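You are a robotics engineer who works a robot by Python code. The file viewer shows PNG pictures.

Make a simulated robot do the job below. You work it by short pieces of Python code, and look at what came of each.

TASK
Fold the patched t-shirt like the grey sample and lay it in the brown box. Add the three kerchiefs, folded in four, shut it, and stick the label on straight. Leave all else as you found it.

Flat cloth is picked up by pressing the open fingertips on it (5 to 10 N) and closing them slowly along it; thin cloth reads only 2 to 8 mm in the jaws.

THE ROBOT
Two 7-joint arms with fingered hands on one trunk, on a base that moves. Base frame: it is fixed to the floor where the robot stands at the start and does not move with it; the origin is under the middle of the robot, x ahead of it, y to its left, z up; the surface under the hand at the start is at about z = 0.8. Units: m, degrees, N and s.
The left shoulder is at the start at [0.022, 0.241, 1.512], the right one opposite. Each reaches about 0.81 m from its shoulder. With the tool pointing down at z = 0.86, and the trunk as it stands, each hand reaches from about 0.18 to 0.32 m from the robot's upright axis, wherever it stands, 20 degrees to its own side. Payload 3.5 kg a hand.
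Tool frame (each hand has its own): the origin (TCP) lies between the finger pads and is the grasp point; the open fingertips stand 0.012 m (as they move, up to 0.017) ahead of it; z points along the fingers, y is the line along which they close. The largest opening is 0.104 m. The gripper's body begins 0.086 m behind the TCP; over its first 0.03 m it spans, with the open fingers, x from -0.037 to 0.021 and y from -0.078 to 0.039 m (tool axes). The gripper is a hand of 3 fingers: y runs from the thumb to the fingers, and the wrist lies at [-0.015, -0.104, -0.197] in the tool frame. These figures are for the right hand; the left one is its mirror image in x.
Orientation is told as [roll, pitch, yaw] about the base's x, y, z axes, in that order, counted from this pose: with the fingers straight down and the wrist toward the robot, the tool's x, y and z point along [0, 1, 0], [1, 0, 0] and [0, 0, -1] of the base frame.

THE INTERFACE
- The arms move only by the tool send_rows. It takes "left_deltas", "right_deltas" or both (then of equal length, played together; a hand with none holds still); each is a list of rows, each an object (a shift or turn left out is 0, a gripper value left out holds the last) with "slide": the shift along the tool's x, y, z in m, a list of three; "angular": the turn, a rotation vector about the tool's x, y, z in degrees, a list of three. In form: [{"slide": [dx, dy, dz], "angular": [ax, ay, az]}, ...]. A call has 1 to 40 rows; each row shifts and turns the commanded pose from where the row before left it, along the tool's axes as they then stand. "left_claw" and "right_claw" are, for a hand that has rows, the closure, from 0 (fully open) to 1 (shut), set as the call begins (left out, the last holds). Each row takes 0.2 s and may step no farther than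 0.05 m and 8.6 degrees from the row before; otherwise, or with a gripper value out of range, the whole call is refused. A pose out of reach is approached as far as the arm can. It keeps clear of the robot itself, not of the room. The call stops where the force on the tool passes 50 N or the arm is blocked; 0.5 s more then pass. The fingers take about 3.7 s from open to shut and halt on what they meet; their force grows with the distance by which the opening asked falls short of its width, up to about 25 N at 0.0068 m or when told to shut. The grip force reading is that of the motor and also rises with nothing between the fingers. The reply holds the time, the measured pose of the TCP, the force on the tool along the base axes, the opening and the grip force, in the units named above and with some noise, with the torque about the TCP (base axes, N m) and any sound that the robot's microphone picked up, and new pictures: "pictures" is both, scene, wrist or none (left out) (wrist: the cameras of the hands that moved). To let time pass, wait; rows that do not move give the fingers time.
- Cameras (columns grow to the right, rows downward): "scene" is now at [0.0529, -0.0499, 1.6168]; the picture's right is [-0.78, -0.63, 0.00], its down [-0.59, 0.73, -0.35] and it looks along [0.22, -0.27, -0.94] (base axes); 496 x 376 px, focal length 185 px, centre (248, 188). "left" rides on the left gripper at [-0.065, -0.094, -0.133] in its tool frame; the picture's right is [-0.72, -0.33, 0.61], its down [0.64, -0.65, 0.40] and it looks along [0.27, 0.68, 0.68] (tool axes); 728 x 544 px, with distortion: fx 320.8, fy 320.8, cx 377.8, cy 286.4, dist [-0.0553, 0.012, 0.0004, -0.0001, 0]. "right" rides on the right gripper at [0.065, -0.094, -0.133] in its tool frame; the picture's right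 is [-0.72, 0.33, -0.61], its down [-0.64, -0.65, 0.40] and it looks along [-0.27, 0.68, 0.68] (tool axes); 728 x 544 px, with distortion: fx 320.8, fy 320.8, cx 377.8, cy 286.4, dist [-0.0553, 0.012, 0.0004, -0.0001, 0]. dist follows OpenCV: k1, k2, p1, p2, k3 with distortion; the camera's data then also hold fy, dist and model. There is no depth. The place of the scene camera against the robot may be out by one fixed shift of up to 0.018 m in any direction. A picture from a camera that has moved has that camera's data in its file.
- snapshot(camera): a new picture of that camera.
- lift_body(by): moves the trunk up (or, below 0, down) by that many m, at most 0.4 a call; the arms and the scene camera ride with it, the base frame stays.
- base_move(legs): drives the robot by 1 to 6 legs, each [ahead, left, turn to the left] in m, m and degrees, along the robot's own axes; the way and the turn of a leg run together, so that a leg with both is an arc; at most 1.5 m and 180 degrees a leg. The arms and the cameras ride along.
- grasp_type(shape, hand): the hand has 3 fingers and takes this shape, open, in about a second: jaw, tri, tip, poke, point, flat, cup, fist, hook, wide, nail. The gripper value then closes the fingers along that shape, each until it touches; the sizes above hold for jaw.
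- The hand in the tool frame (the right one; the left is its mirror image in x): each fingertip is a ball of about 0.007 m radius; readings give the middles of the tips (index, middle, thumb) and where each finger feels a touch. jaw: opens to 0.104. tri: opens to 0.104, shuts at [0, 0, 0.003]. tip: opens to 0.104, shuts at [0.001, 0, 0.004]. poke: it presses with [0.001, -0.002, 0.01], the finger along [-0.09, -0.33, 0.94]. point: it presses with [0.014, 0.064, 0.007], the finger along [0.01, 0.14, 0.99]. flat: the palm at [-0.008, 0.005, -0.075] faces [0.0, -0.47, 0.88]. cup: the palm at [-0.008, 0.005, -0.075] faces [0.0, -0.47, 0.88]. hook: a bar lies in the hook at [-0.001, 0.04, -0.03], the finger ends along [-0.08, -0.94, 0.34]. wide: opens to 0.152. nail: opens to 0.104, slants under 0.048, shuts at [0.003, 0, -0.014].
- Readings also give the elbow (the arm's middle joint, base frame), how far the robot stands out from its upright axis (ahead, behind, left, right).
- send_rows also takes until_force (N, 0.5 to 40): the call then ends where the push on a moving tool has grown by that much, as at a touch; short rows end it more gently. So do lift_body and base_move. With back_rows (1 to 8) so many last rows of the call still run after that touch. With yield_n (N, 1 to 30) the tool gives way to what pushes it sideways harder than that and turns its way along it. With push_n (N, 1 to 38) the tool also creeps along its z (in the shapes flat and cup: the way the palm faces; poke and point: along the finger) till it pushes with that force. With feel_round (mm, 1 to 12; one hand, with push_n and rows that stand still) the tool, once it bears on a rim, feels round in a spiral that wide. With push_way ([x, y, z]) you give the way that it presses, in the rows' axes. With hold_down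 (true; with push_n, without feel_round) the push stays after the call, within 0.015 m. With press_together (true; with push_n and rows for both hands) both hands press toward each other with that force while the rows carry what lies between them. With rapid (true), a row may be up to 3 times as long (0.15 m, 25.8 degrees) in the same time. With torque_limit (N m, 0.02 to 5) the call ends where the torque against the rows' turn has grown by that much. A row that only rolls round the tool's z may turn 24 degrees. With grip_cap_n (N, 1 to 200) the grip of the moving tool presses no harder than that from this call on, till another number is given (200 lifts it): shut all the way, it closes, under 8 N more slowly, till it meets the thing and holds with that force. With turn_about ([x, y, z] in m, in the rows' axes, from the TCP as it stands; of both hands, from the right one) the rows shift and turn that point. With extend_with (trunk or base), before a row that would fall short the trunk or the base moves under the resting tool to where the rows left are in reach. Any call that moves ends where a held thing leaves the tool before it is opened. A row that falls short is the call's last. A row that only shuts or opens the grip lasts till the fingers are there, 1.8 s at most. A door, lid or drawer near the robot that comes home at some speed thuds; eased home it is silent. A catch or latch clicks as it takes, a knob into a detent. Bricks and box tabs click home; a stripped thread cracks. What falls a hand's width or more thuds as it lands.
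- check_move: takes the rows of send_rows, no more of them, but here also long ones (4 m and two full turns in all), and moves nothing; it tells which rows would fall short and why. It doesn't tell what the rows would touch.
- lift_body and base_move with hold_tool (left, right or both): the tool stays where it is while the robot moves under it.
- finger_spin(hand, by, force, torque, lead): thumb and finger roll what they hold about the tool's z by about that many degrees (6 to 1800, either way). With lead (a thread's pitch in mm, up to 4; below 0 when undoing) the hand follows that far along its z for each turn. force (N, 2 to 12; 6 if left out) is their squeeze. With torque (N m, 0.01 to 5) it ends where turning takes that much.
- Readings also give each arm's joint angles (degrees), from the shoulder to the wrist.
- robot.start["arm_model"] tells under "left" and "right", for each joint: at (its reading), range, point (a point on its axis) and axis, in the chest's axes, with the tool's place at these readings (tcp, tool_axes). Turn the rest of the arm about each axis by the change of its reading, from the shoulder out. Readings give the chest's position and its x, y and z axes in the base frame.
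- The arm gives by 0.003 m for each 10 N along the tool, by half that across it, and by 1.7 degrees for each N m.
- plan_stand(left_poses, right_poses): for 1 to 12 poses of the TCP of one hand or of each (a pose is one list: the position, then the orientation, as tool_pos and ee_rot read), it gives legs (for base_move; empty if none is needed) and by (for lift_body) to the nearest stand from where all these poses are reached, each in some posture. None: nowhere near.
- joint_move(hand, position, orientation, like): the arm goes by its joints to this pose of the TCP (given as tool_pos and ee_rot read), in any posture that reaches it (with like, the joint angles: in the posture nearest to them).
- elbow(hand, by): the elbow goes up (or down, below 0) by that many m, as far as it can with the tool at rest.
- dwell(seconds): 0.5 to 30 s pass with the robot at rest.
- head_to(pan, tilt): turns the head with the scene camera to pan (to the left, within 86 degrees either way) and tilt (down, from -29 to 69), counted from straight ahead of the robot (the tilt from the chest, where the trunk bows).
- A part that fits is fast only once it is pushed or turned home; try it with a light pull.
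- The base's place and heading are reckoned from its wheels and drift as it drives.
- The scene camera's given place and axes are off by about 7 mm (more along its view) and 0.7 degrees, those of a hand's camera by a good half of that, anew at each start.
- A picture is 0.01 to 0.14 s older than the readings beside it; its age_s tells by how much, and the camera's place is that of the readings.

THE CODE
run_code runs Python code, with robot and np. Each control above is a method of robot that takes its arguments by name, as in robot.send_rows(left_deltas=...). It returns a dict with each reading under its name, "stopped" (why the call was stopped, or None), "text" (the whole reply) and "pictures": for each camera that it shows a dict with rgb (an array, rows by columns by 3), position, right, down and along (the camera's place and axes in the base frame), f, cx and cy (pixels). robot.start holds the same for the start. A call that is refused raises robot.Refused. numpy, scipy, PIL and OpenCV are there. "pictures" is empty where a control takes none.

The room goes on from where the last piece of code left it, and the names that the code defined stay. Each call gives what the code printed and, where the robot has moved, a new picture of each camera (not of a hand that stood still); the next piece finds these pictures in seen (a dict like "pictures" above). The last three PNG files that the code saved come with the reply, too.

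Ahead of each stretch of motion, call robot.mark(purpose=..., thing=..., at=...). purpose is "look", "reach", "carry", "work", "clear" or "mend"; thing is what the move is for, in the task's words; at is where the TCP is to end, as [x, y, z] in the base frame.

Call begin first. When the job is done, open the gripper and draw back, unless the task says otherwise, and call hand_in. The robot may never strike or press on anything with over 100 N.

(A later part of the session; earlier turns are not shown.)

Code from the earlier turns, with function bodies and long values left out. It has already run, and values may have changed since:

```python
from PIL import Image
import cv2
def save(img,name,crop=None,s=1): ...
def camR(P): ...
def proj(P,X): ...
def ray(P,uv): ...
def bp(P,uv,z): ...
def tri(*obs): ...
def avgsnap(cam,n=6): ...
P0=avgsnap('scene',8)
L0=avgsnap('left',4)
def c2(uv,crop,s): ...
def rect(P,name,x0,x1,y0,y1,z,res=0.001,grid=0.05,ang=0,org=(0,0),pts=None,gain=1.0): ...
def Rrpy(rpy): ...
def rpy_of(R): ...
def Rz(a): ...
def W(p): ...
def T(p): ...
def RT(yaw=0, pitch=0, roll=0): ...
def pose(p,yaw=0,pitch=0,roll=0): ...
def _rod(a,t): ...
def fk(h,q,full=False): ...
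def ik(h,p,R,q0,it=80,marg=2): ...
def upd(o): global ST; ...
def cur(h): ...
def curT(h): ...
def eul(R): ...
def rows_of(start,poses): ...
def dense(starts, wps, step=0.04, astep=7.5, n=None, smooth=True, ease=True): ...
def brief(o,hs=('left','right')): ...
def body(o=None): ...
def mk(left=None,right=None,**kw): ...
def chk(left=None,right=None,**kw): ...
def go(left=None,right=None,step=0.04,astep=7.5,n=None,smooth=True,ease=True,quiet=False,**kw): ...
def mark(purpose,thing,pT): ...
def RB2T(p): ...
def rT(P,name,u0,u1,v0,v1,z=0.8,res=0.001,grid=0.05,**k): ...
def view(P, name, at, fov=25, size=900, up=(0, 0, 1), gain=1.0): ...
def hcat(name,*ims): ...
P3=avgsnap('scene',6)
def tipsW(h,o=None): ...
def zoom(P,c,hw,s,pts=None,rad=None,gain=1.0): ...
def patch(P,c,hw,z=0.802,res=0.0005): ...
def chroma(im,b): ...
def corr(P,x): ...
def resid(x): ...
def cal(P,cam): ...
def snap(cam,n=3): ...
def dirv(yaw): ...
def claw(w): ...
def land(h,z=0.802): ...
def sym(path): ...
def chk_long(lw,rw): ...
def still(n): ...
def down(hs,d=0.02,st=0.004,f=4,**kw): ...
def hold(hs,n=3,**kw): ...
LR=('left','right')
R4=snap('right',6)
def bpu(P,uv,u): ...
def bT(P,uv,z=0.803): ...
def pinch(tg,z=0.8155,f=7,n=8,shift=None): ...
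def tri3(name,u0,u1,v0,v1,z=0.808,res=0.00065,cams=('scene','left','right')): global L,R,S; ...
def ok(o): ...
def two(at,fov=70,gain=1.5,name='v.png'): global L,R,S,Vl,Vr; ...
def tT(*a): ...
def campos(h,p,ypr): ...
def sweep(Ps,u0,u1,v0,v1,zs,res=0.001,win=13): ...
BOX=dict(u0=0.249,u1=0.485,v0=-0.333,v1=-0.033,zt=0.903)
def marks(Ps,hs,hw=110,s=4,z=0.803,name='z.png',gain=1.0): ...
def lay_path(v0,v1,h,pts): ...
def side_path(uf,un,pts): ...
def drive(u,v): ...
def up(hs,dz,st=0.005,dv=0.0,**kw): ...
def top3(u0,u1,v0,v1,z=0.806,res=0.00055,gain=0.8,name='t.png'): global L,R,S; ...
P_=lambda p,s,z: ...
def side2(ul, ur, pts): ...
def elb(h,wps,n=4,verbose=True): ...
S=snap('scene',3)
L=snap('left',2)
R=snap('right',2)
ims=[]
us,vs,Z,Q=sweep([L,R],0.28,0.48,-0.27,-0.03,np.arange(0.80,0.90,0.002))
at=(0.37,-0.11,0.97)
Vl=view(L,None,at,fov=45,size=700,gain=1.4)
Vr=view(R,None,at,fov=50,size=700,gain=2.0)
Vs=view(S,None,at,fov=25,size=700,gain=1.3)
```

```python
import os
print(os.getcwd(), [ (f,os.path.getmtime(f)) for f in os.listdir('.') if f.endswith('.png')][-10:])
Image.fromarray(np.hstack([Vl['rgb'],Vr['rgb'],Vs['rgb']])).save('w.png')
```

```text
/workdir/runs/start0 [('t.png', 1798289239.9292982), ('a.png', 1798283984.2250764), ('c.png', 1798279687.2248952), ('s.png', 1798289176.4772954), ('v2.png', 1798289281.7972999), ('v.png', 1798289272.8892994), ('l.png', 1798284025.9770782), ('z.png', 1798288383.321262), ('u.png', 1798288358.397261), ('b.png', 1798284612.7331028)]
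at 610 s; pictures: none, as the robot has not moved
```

View /workdir/runs/start0/w.png

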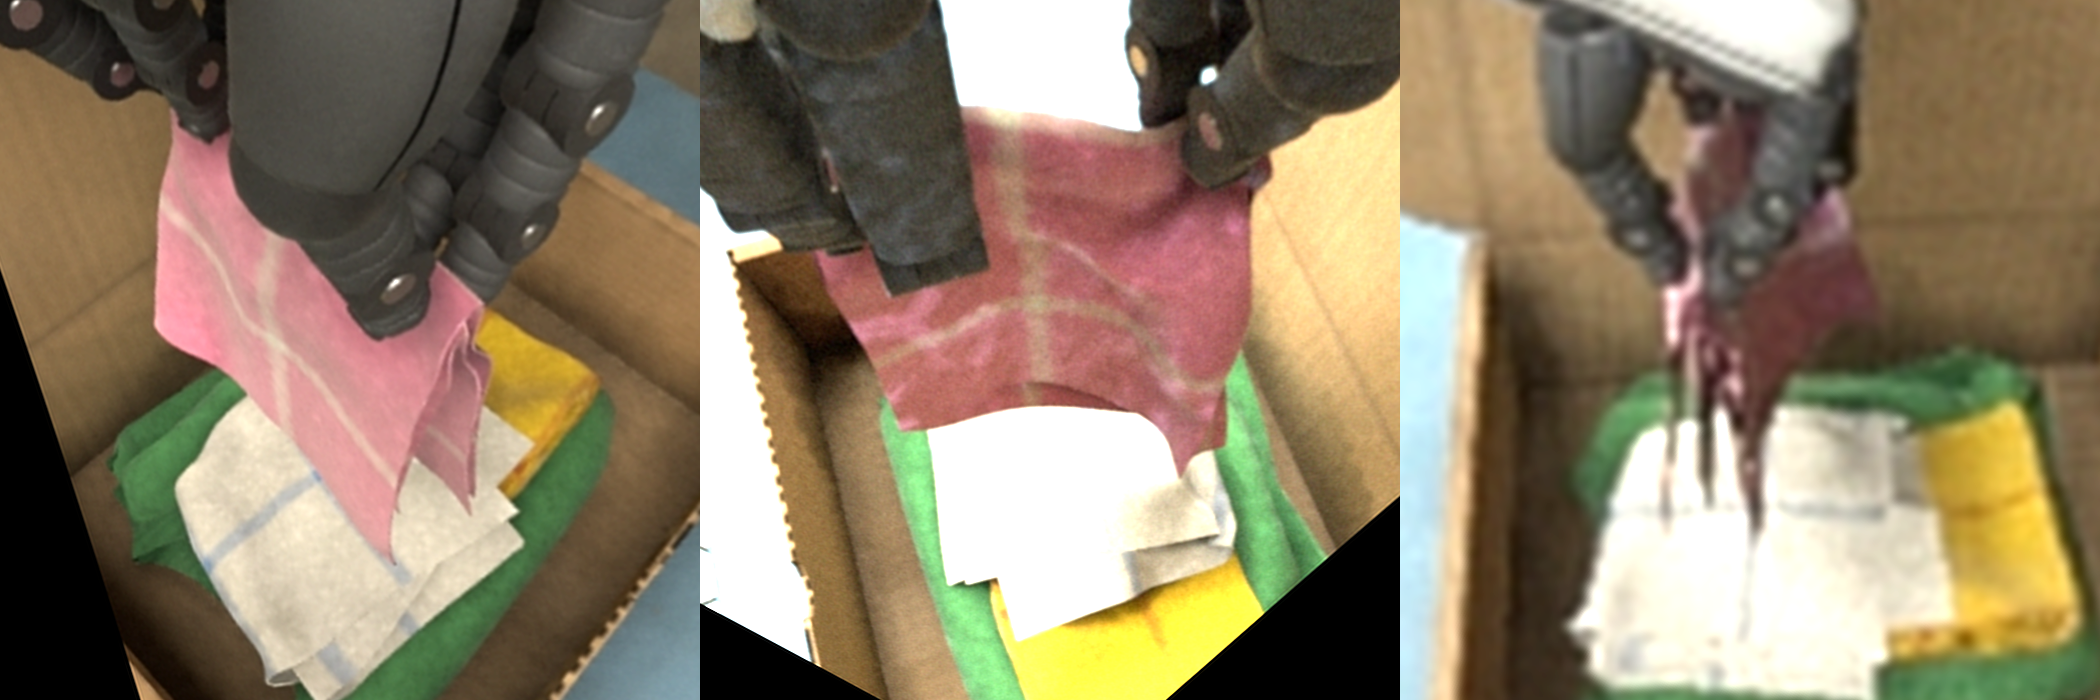

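```python
print(tT((Vr,(483,478)),(Vs,(480,305))))
print(tT((Vl,(393,565)),(Vs,(268,535))))
print(tT((Vl,(157,333)),(Vs,(268,345))))
ul,ur=0.345,0.4215
pts=[(-0.175,1.045,0),(-0.215,0.992,-2),(-0.205,0.968,-6),(-0.165,0.928,-10),(-0.125,0.897,-10),(-0.098,0.878,-8)]
wl,wr=side2(ul,ur,pts)
chk(wl,wr,step=0.02); elb('right',wr); elb('left',wl)
```

```text
(array([ 0.3985, -0.1592,  0.9596]), [array([ 0.1, -1.5]), array([1.2, 0.5])])
(array([ 0.3207, -0.0804,  0.93  ]), [array([-0.4,  2.5]), array([ 1.7, -1.4])])
(array([ 0.4505, -0.0833,  0.8979]), [array([ 8. , 32.7]), array([ 12. , -30.5])])
16 rows: every row is in reach
left fingertips at the last pose, as now bent (base frame): [[0.269, -0.23, 0.874], [0.285, -0.236, 0.874], [0.282, -0.219, 0.873]]
right fingertips at the last pose, as now bent (base frame): [[0.341, -0.254, 0.874], [0.357, -0.263, 0.875], [0.343, -0.267, 0.876]]
[ 0.422 -0.175  1.045] elbow [ 0.225 -0.449  1.186] wrist [ 0.44  -0.279  1.242] q [ 74  26 -60  76  94 -79 -47] err 0.0
[ 0.422 -0.215  0.992] elbow [ 0.21  -0.469  1.166] wrist [ 0.44  -0.312  1.193] q [ 69  30 -61  75  93 -77 -54] err 0.0003
[ 0.422 -0.205  0.968] elbow [ 0.215 -0.454  1.162] wrist [ 0.439 -0.288  1.175] q [ 69  27 -65  73  89 -76 -52] err 0.0001
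[ 0.422 -0.165  0.928] elbow [ 0.223 -0.411  1.151] wrist [ 0.439 -0.233  1.14 ] q [ 69  19 -69  67  83 -73 -50] err 0.0
[ 0.422 -0.125  0.897] elbow [ 0.225 -0.371  1.14 ] wrist [ 0.439 -0.193  1.11 ] q [ 67  12 -71  58  81 -69 -52] err 0.0003
[ 0.422 -0.098  0.878] elbow [ 0.223 -0.345  1.133] wrist [ 0.439 -0.173  1.088] q [ 66   7 -70  51  82 -66 -55] err 0.0002
[ 0.345 -0.175  1.045] elbow [0.234 0.18  1.269] wrist [ 0.356 -0.07   1.242] q [ 95  12 -96  84 105 -50 -24] err 0.0
[ 0.345 -0.215  0.992] elbow [0.235 0.144 1.234] wrist [ 0.356 -0.103  1.186] q [ 88   5 -98  77 102 -44 -26] err 0.0
[ 0.345 -0.205  0.968] elbow [0.23  0.164 1.21 ] wrist [ 0.356 -0.08   1.153] q [ 84   9 -97  78 102 -40 -31] err 0.0001
[ 0.345 -0.165  0.928] elbow [0.214 0.203 1.175] wrist [ 0.355 -0.027  1.104] q [ 76  17 -95  80 104 -36 -42] err 0.0
[ 0.345 -0.125  0.897] elbow [0.199 0.229 1.157] wrist [0.355 0.013 1.073] q [ 72  22 -94  81 106 -36 -50] err 0.0002
[ 0.345 -0.098  0.878] elbow [0.192 0.241 1.152] wrist [0.355 0.033 1.059] q [ 71  24 -95  80 106 -37 -53] err 0.0001
at 610 s; pictures: scene
```

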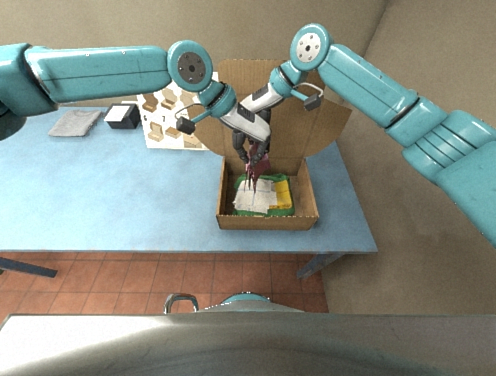

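```python
mark('carry','pink kerchief',(0.383,-0.08,0.879))
ul,ur=0.345,0.4215
pts=[(-0.18,1.04,0),(-0.214,0.992,0),(-0.206,0.972,-4),(-0.157,0.929,-10),(-0.108,0.898,-10),(-0.082,0.882,-8)]
wl,wr=side2(ul,ur,pts)
o=go(wl,wr,step=0.014,left_claw=1,right_claw=1)
top3(0.24,0.52,-0.32,0.02,z=0.86,res=0.00058,gain=1.2)
two((0.38,-0.14,0.865),fov=60,gain=1.5)
```

```text
t=615.0 stopped=None
 left T=[ 0.3451 -0.0806  0.8814] ypr=[-88.1   7.9  -0.1] F=[ 0.7 -0.3  0.5] w=0.0000 gf=24.9 q=[ 71  27 -94  82 107 -38 -54]
 right T=[ 0.4218 -0.0816  0.8821] ypr=[92.  -8.1  0.1] F=[-0.3 -0.3  0.5] w=0.0000 gf=25.2 q=[ 66   4 -70  49  81 -66 -54]
 left joints allow a turn about the tool's z of: [80.0, -10.0] | right joints allow a turn about the tool's z of: [90.0, -10.0] | stops so far: 1
at 615 s; pictures: scene, right, left, t.png, v.png
```

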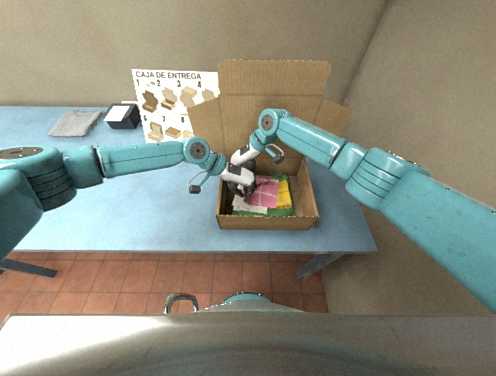

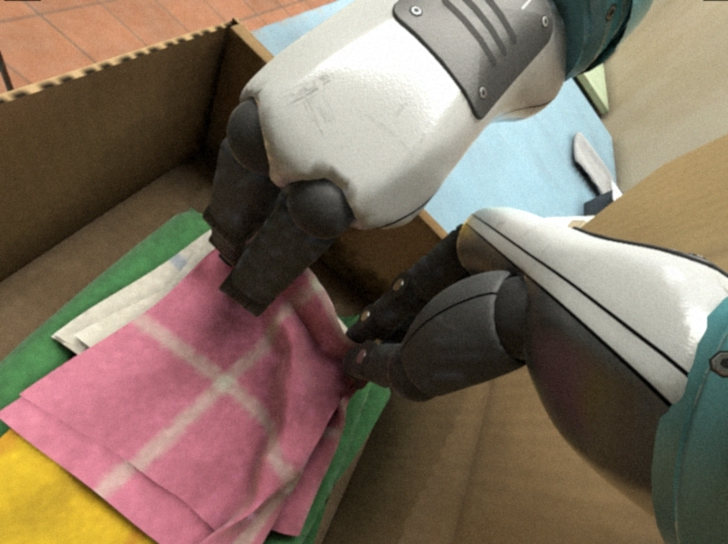

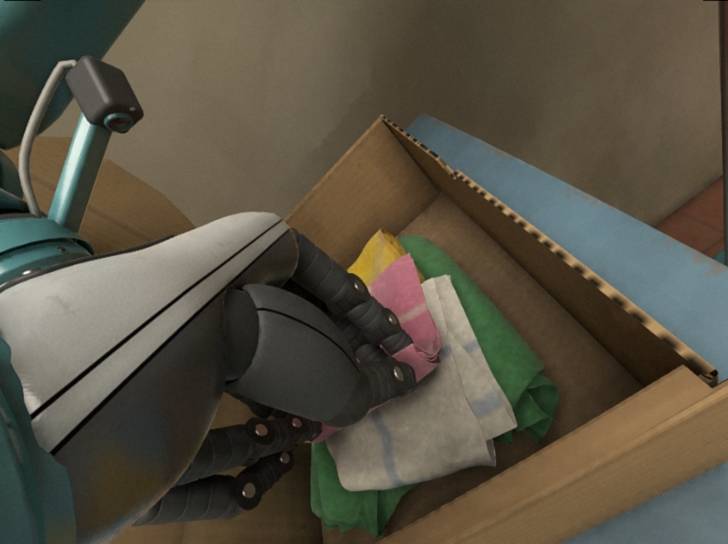

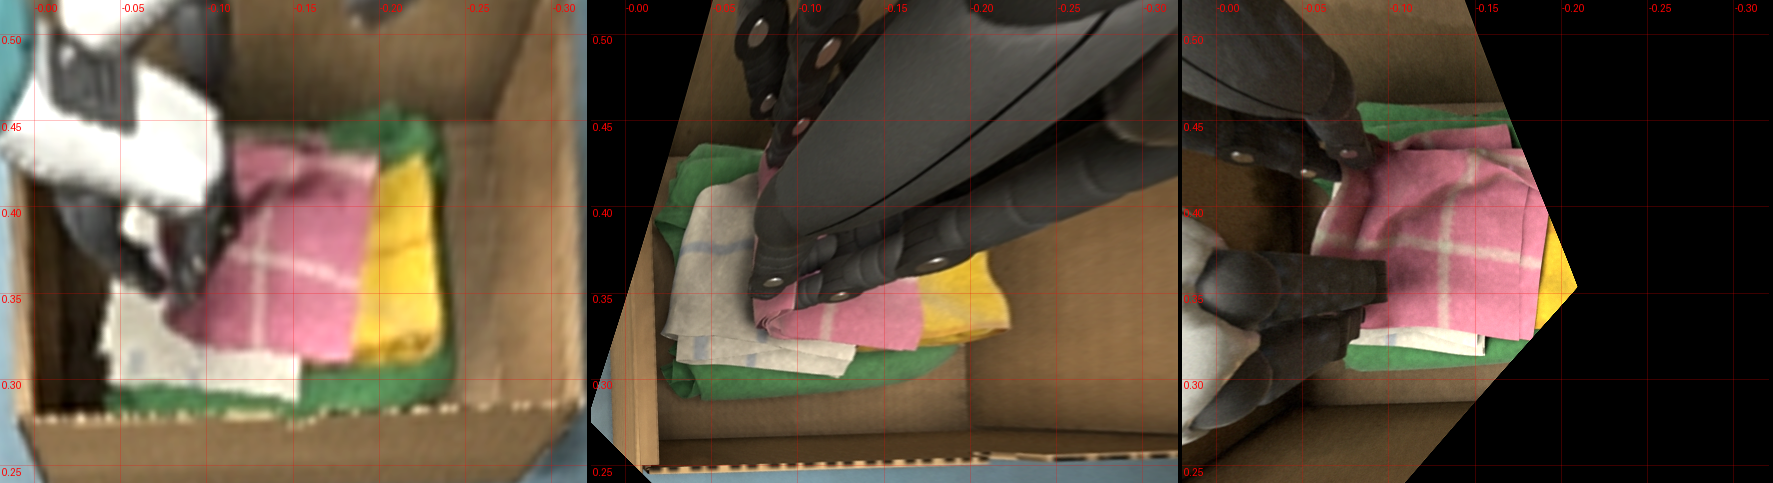

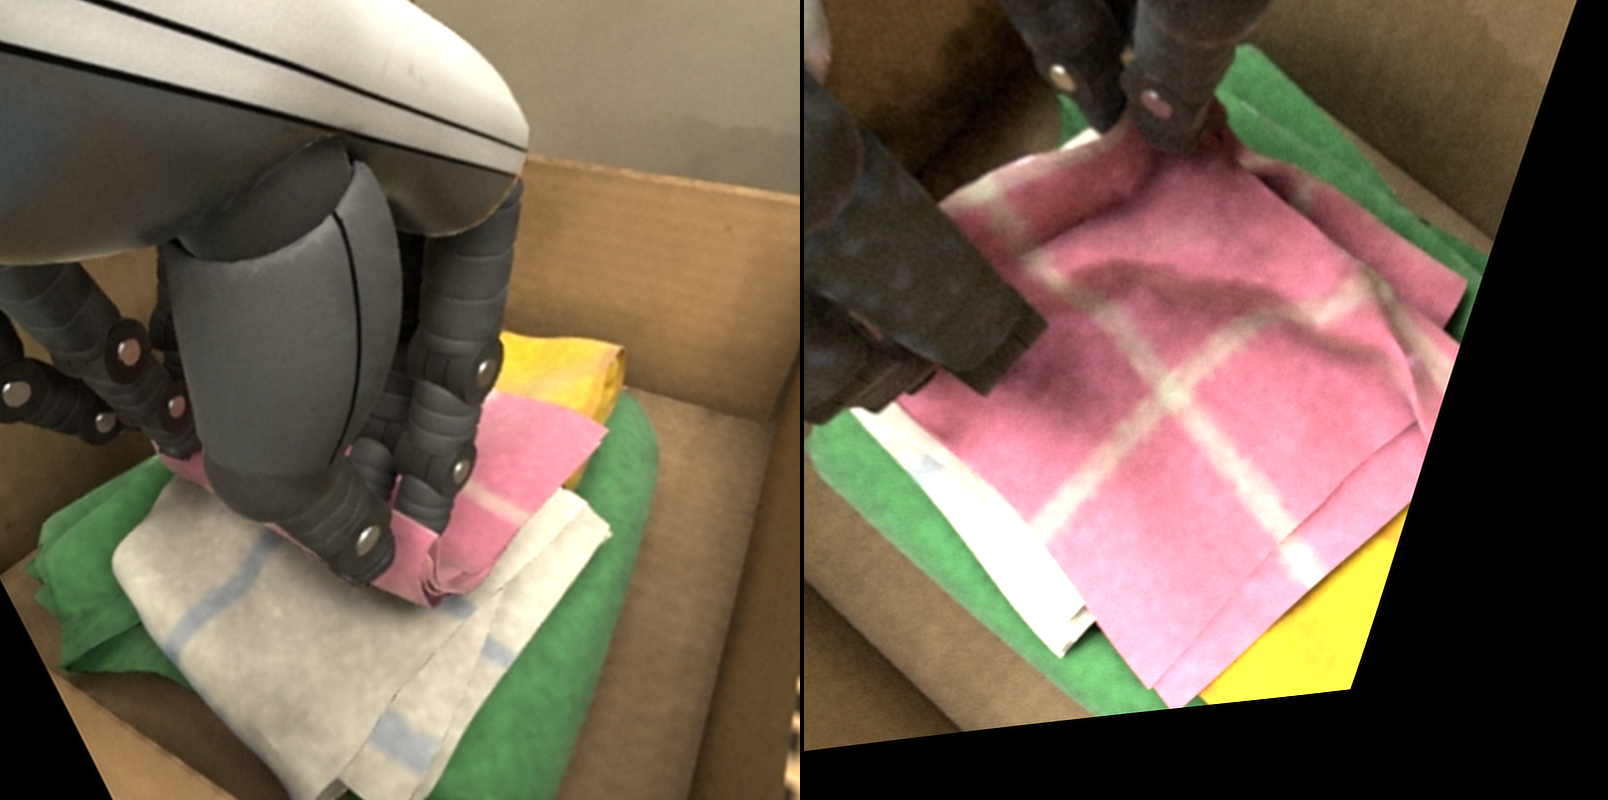

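```python
wl,wr=side2(ul,ur,[(-0.071,0.873,-7),(-0.067,0.866,-6)])
o=go(wl,wr,step=0.007,left_claw=1,right_claw=1)
if not o['stopped']:
    mark('clear','pink kerchief',(0.383,-0.07,0.95))
    c28=claw(0.026)
    o=hold(LR,4,left_claw=c28,right_claw=c28)
    wl,wr=side2(ul,ur,[(-0.066,0.89,-6),(-0.068,0.95,-3)])
    o=go(wl,wr,step=0.012,left_claw=c28,right_claw=c28)
top3(0.24,0.52,-0.32,0.02,z=0.86,res=0.00058,gain=1.2)
two((0.38,-0.13,0.86),fov=60,gain=1.5)
```

```text
t=616.6 stopped=None
 left T=[ 0.3451 -0.0679  0.8661] ypr=[-87.6   6.3  -0.1] F=[ 0.2 -0.4  0.9] w=0.0000 gf=24.8 q=[ 70  27 -94  80 106 -38 -55]
 right T=[ 0.4215 -0.0661  0.8658] ypr=[92.  -5.8 -0.1] F=[-0.1 -0.1  0.8] w=0.0000 gf=25.1 q=[ 65   0 -68  43  82 -63 -59]
 left joints allow a turn about the tool's z of: [80.0, -10.0] | right joints allow a turn about the tool's z of: [90.0, -10.0] | stops so far: 1
t=618.7 stopped=None
 left T=[ 0.3451 -0.068   0.8663] ypr=[-87.6   6.4  -0.1] F=[-0.4 -0.1  1. ] w=0.0269 gf=0.1 q=[ 70  27 -94  80 106 -38 -55]
 right T=[ 0.4217 -0.0663  0.8657] ypr=[92.  -5.8 -0.1] F=[ 0.3 -0.3  0.8] w=0.0269 gf=0.1 q=[ 65   1 -68  43  82 -63 -59]
 left_mean force: [-0.24, -0.21, 0.84] | right_mean force: [-0.04, -0.19, 0.75] | left joints allow a turn about the tool's z of: [80.0, -10.0] | right joints allow a turn about the tool's z of: [90.0, -10.0] | stops so far: 1
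t=620.8 stopped=None
 left T=[ 0.345  -0.0682  0.9493] ypr=[-88.2   2.6   0.3] F=[-0.4  0.4  0.3] w=0.0269 gf=0.0 q=[ 82  30 -96  91 103 -44 -40]
 right T=[ 0.4217 -0.0682  0.9505] ypr=[92.  -3.2  0. ] F=[-0.2  0.5  0.2] w=0.0269 gf=0.0 q=[ 70   8 -67  59  84 -69 -49]
 left joints allow a turn about the tool's z of: [80.0, -10.0] | right joints allow a turn about the tool's z of: [90.0, -20.0] | stops so far: 1
at 621 s; pictures: scene, right, left, t.png, v.png
```

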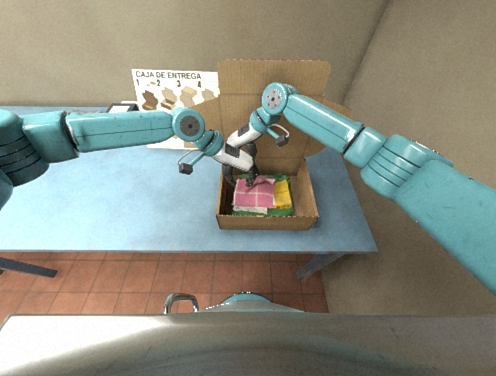

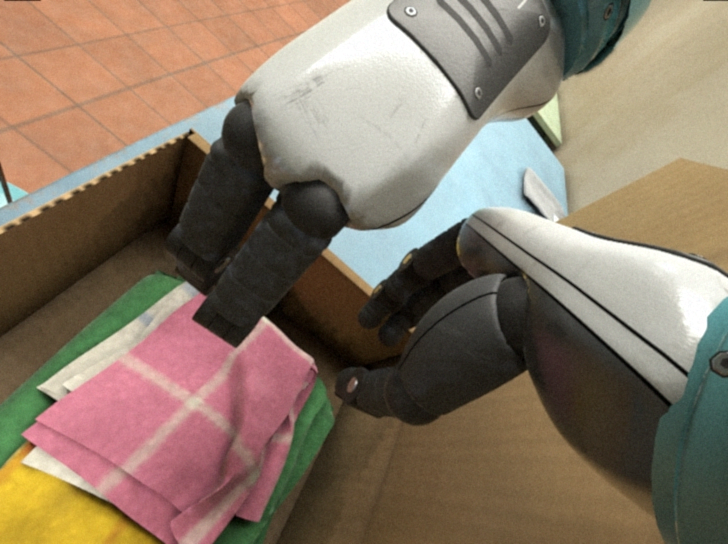

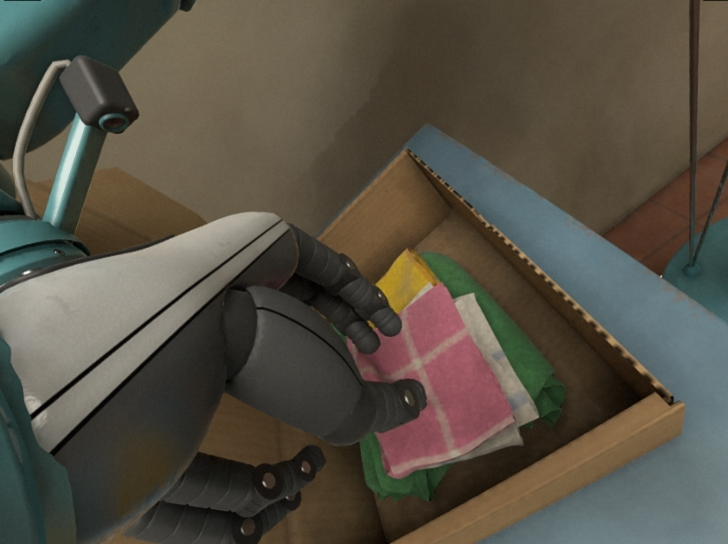

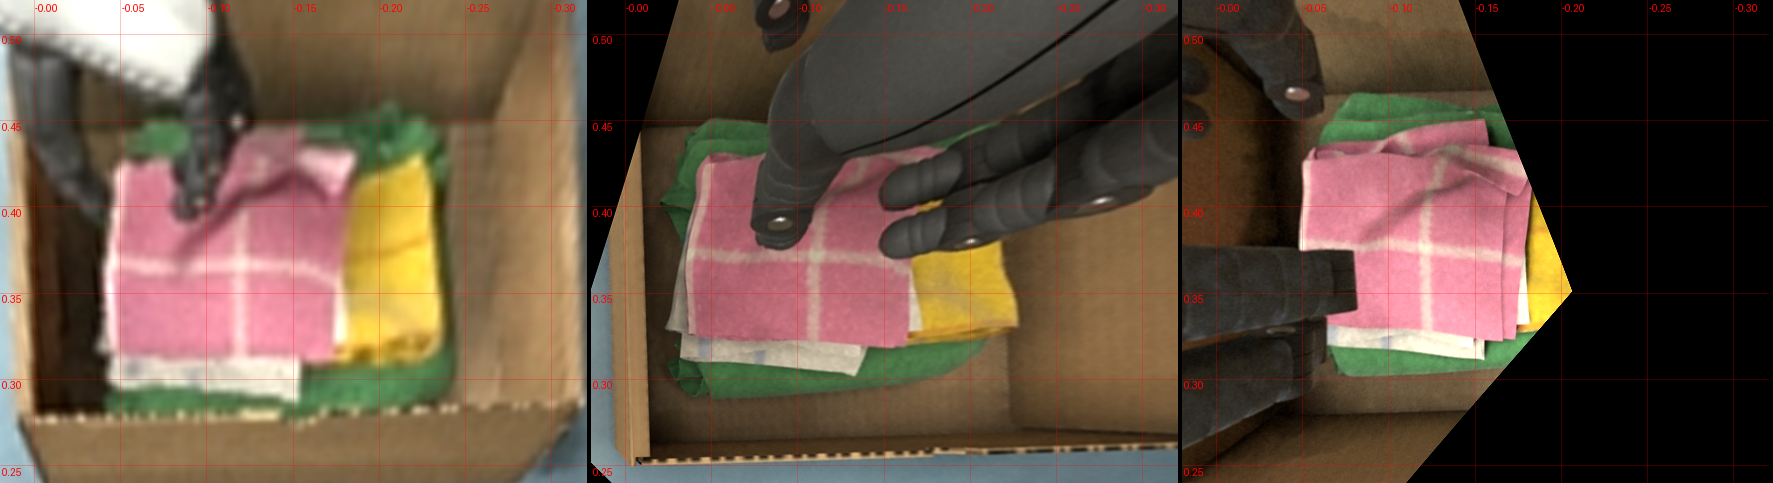

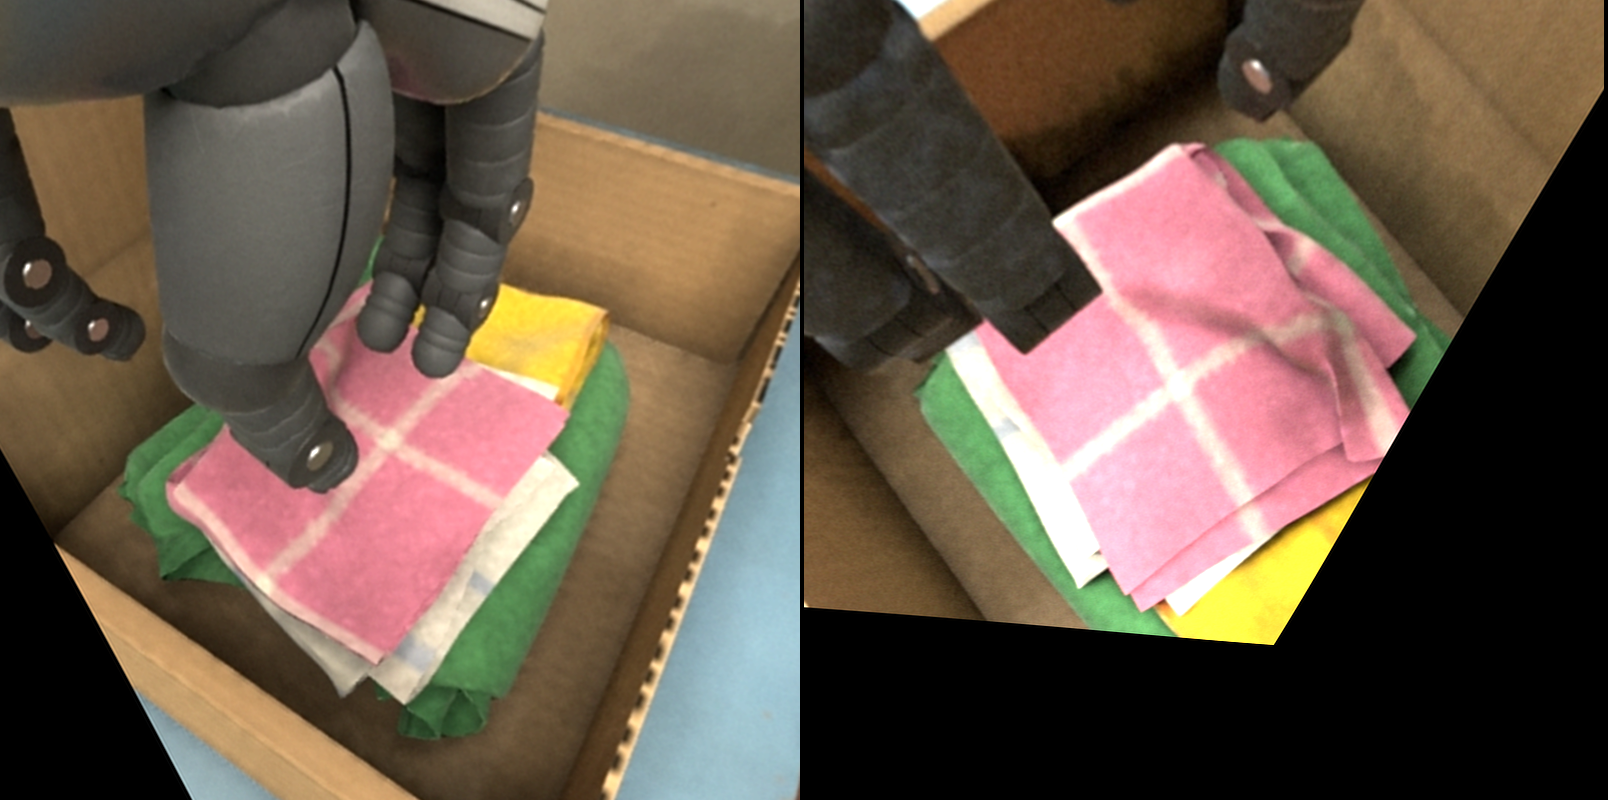

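```python
S=snap('scene',6)
Vs=view(S,None,(0.50,-0.15,1.0),fov=62,size=1100,gain=1.25)
save_=Image.fromarray(Vs['rgb']); save_.save('s.png')
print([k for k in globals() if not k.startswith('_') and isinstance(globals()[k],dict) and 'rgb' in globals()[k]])
print(BOX)
```

```text
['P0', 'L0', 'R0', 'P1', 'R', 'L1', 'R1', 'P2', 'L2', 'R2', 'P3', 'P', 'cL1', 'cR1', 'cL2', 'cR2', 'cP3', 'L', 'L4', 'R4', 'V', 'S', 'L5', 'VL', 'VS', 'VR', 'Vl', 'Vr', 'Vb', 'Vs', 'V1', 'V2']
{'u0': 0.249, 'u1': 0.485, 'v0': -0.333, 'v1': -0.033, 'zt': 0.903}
at 621 s; pictures: s.png
```

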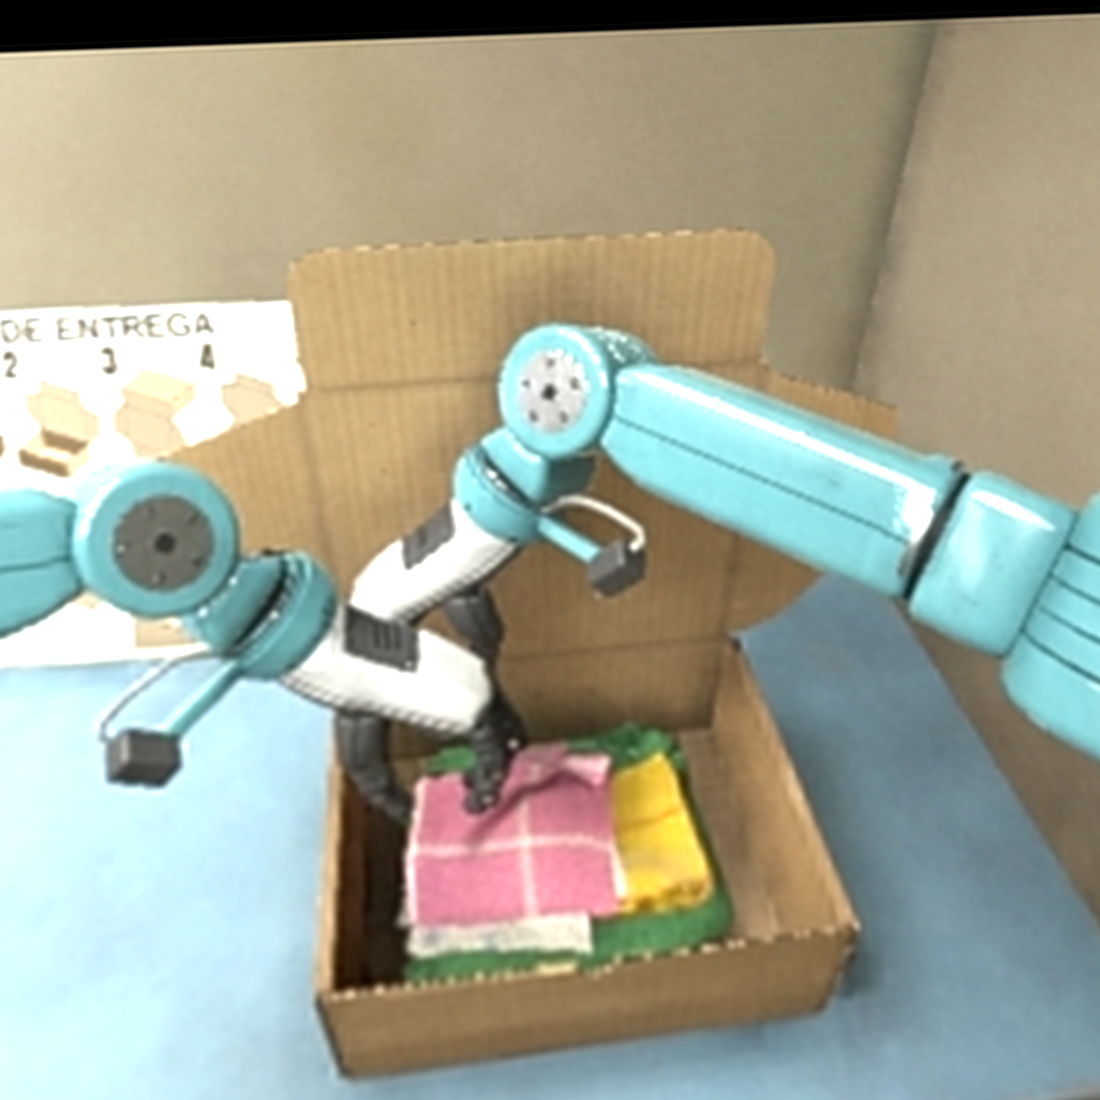

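```python
for k in ['P0','L0','R0','P1','L1','R1','P2','L2','R2','P3','cL1','cR1','cL2','cR2','cP3','L4','R4','L5']:
    Pk=globals()[k]; print(k,Pk['rgb'].shape,np.round(T(Pk['position']),3),np.round(T(Pk['along']),2))
ims=[cv2.resize(globals()[k]['rgb'],(600,450)) for k in ['P1','L1','R1','P2','L2','R2','P3','L4','R4']]
Image.fromarray(np.vstack([np.hstack(ims[i:i+3]) for i in (0,3,6)])).save('a.png')
print(os.listdir('.'))
```

```text
P0 (376, 496, 3) [0.097 0.043 1.644] [ 0.59  0.26 -0.77]
L0 (544, 728, 3) [ 0.214 -0.025  1.154] [ 0.52  0.52 -0.68]
R0 (544, 728, 3) [ 0.262 -0.224  1.077] [ 0.73  0.03 -0.68]
P1 (376, 496, 3) [0.059 0.101 1.665] [ 0.35  0.71 -0.62]
L1 (544, 728, 3) [0.221 0.638 1.252] [ 0.68  0.27 -0.68]
R1 (544, 728, 3) [0.199 0.41  1.252] [ 0.68 -0.27 -0.68]
P2 (376, 496, 3) [0.094 0.524 1.636] [ 0.57 -0.   -0.82]
L2 (544, 728, 3) [0.221 0.638 1.073] [ 0.68  0.27 -0.68]
R2 (544, 728, 3) [0.199 0.41  1.073] [ 0.68 -0.27 -0.68]
P3 (376, 496, 3) [0.114 0.524 1.455] [ 0.57 -0.   -0.82]
cL1 (544, 728, 3) [0.227 0.639 1.252] [ 0.68  0.27 -0.68]
cR1 (544, 728, 3) [0.198 0.41  1.253] [ 0.68 -0.28 -0.67]
cL2 (544, 728, 3) [0.227 0.639 1.072] [ 0.68  0.27 -0.68]
cR2 (544, 728, 3) [0.198 0.41  1.074] [ 0.68 -0.28 -0.67]
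cP3 (376, 496, 3) [0.1   0.529 1.454] [ 0.57 -0.01 -0.82]
L4 (544, 728, 3) [0.448 0.625 1.062] [ 0.78  0.28 -0.56]
R4 (544, 728, 3) [0.436 0.406 1.059] [ 0.79 -0.28 -0.54]
L5 (544, 728, 3) [0.332 0.638 0.958] [ 0.47 -0.57 -0.68]
['now.json', '.link', 'r.png', 't.png', '.new', 'a.png', '.mark', 'c.png', 's.png', 'w.png', 'v2.png', '.shown', 'v.png', 'l.png', 'z.png', 'u.png', 'printed.txt', 'pics', 'b.png']
at 621 s; pictures: a.png
```

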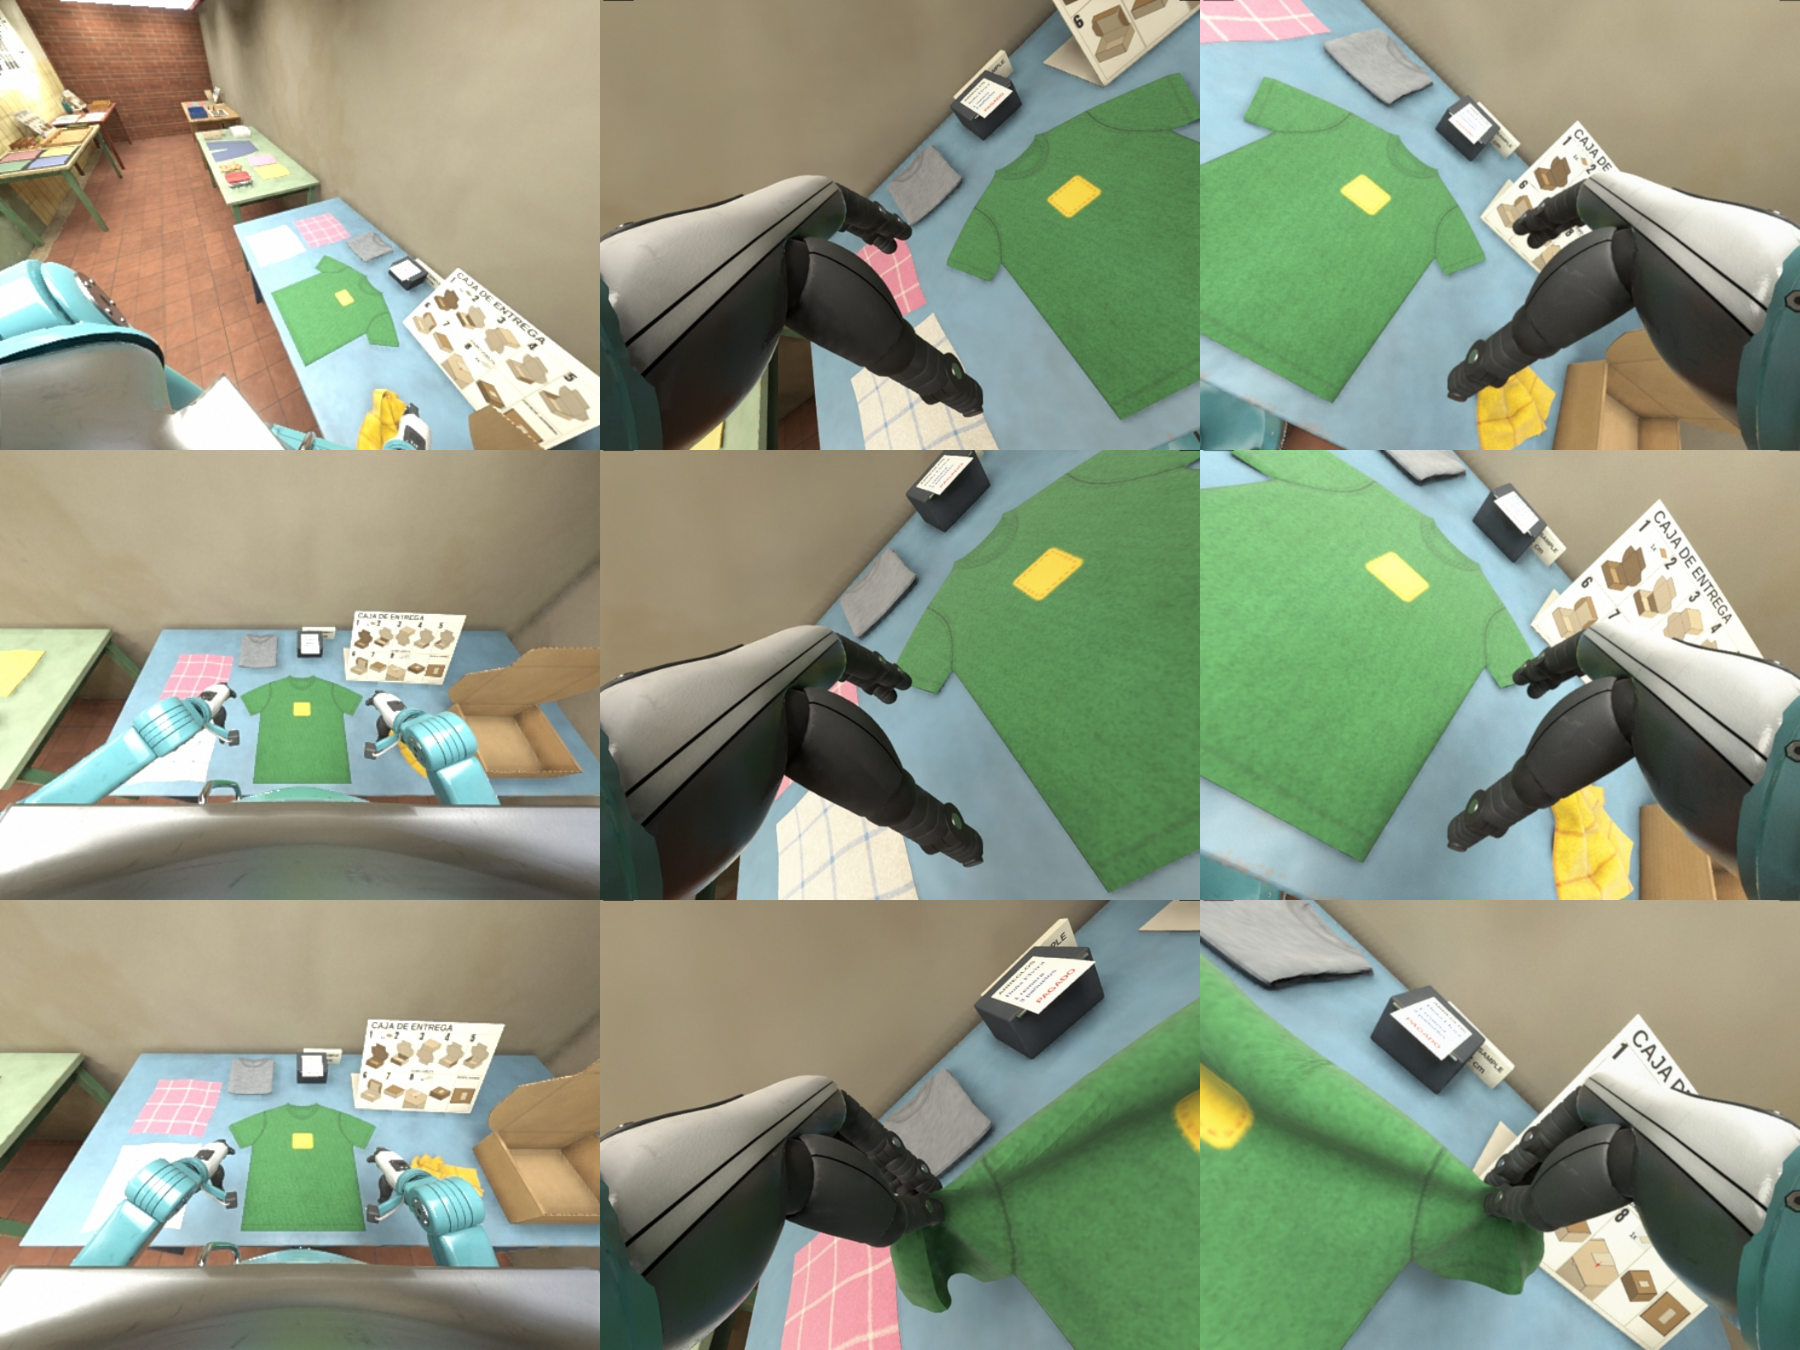

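```python
V1=view(L0,None,(0.67,0.10,0.92),fov=55,size=900)
V2=view(R4,None,(0.65,0.03,0.87),fov=40,size=900)
hcat('a.png',V1,V2)
V3=view(P0,None,(0.5,-0.18,0.98),fov=50,size=900)
V4=view(P3,None,(0.5,-0.18,0.98),fov=40,size=900)
hcat('b.png',V3,V4)
```

```text
at 621 s; pictures: a.png, b.png
```

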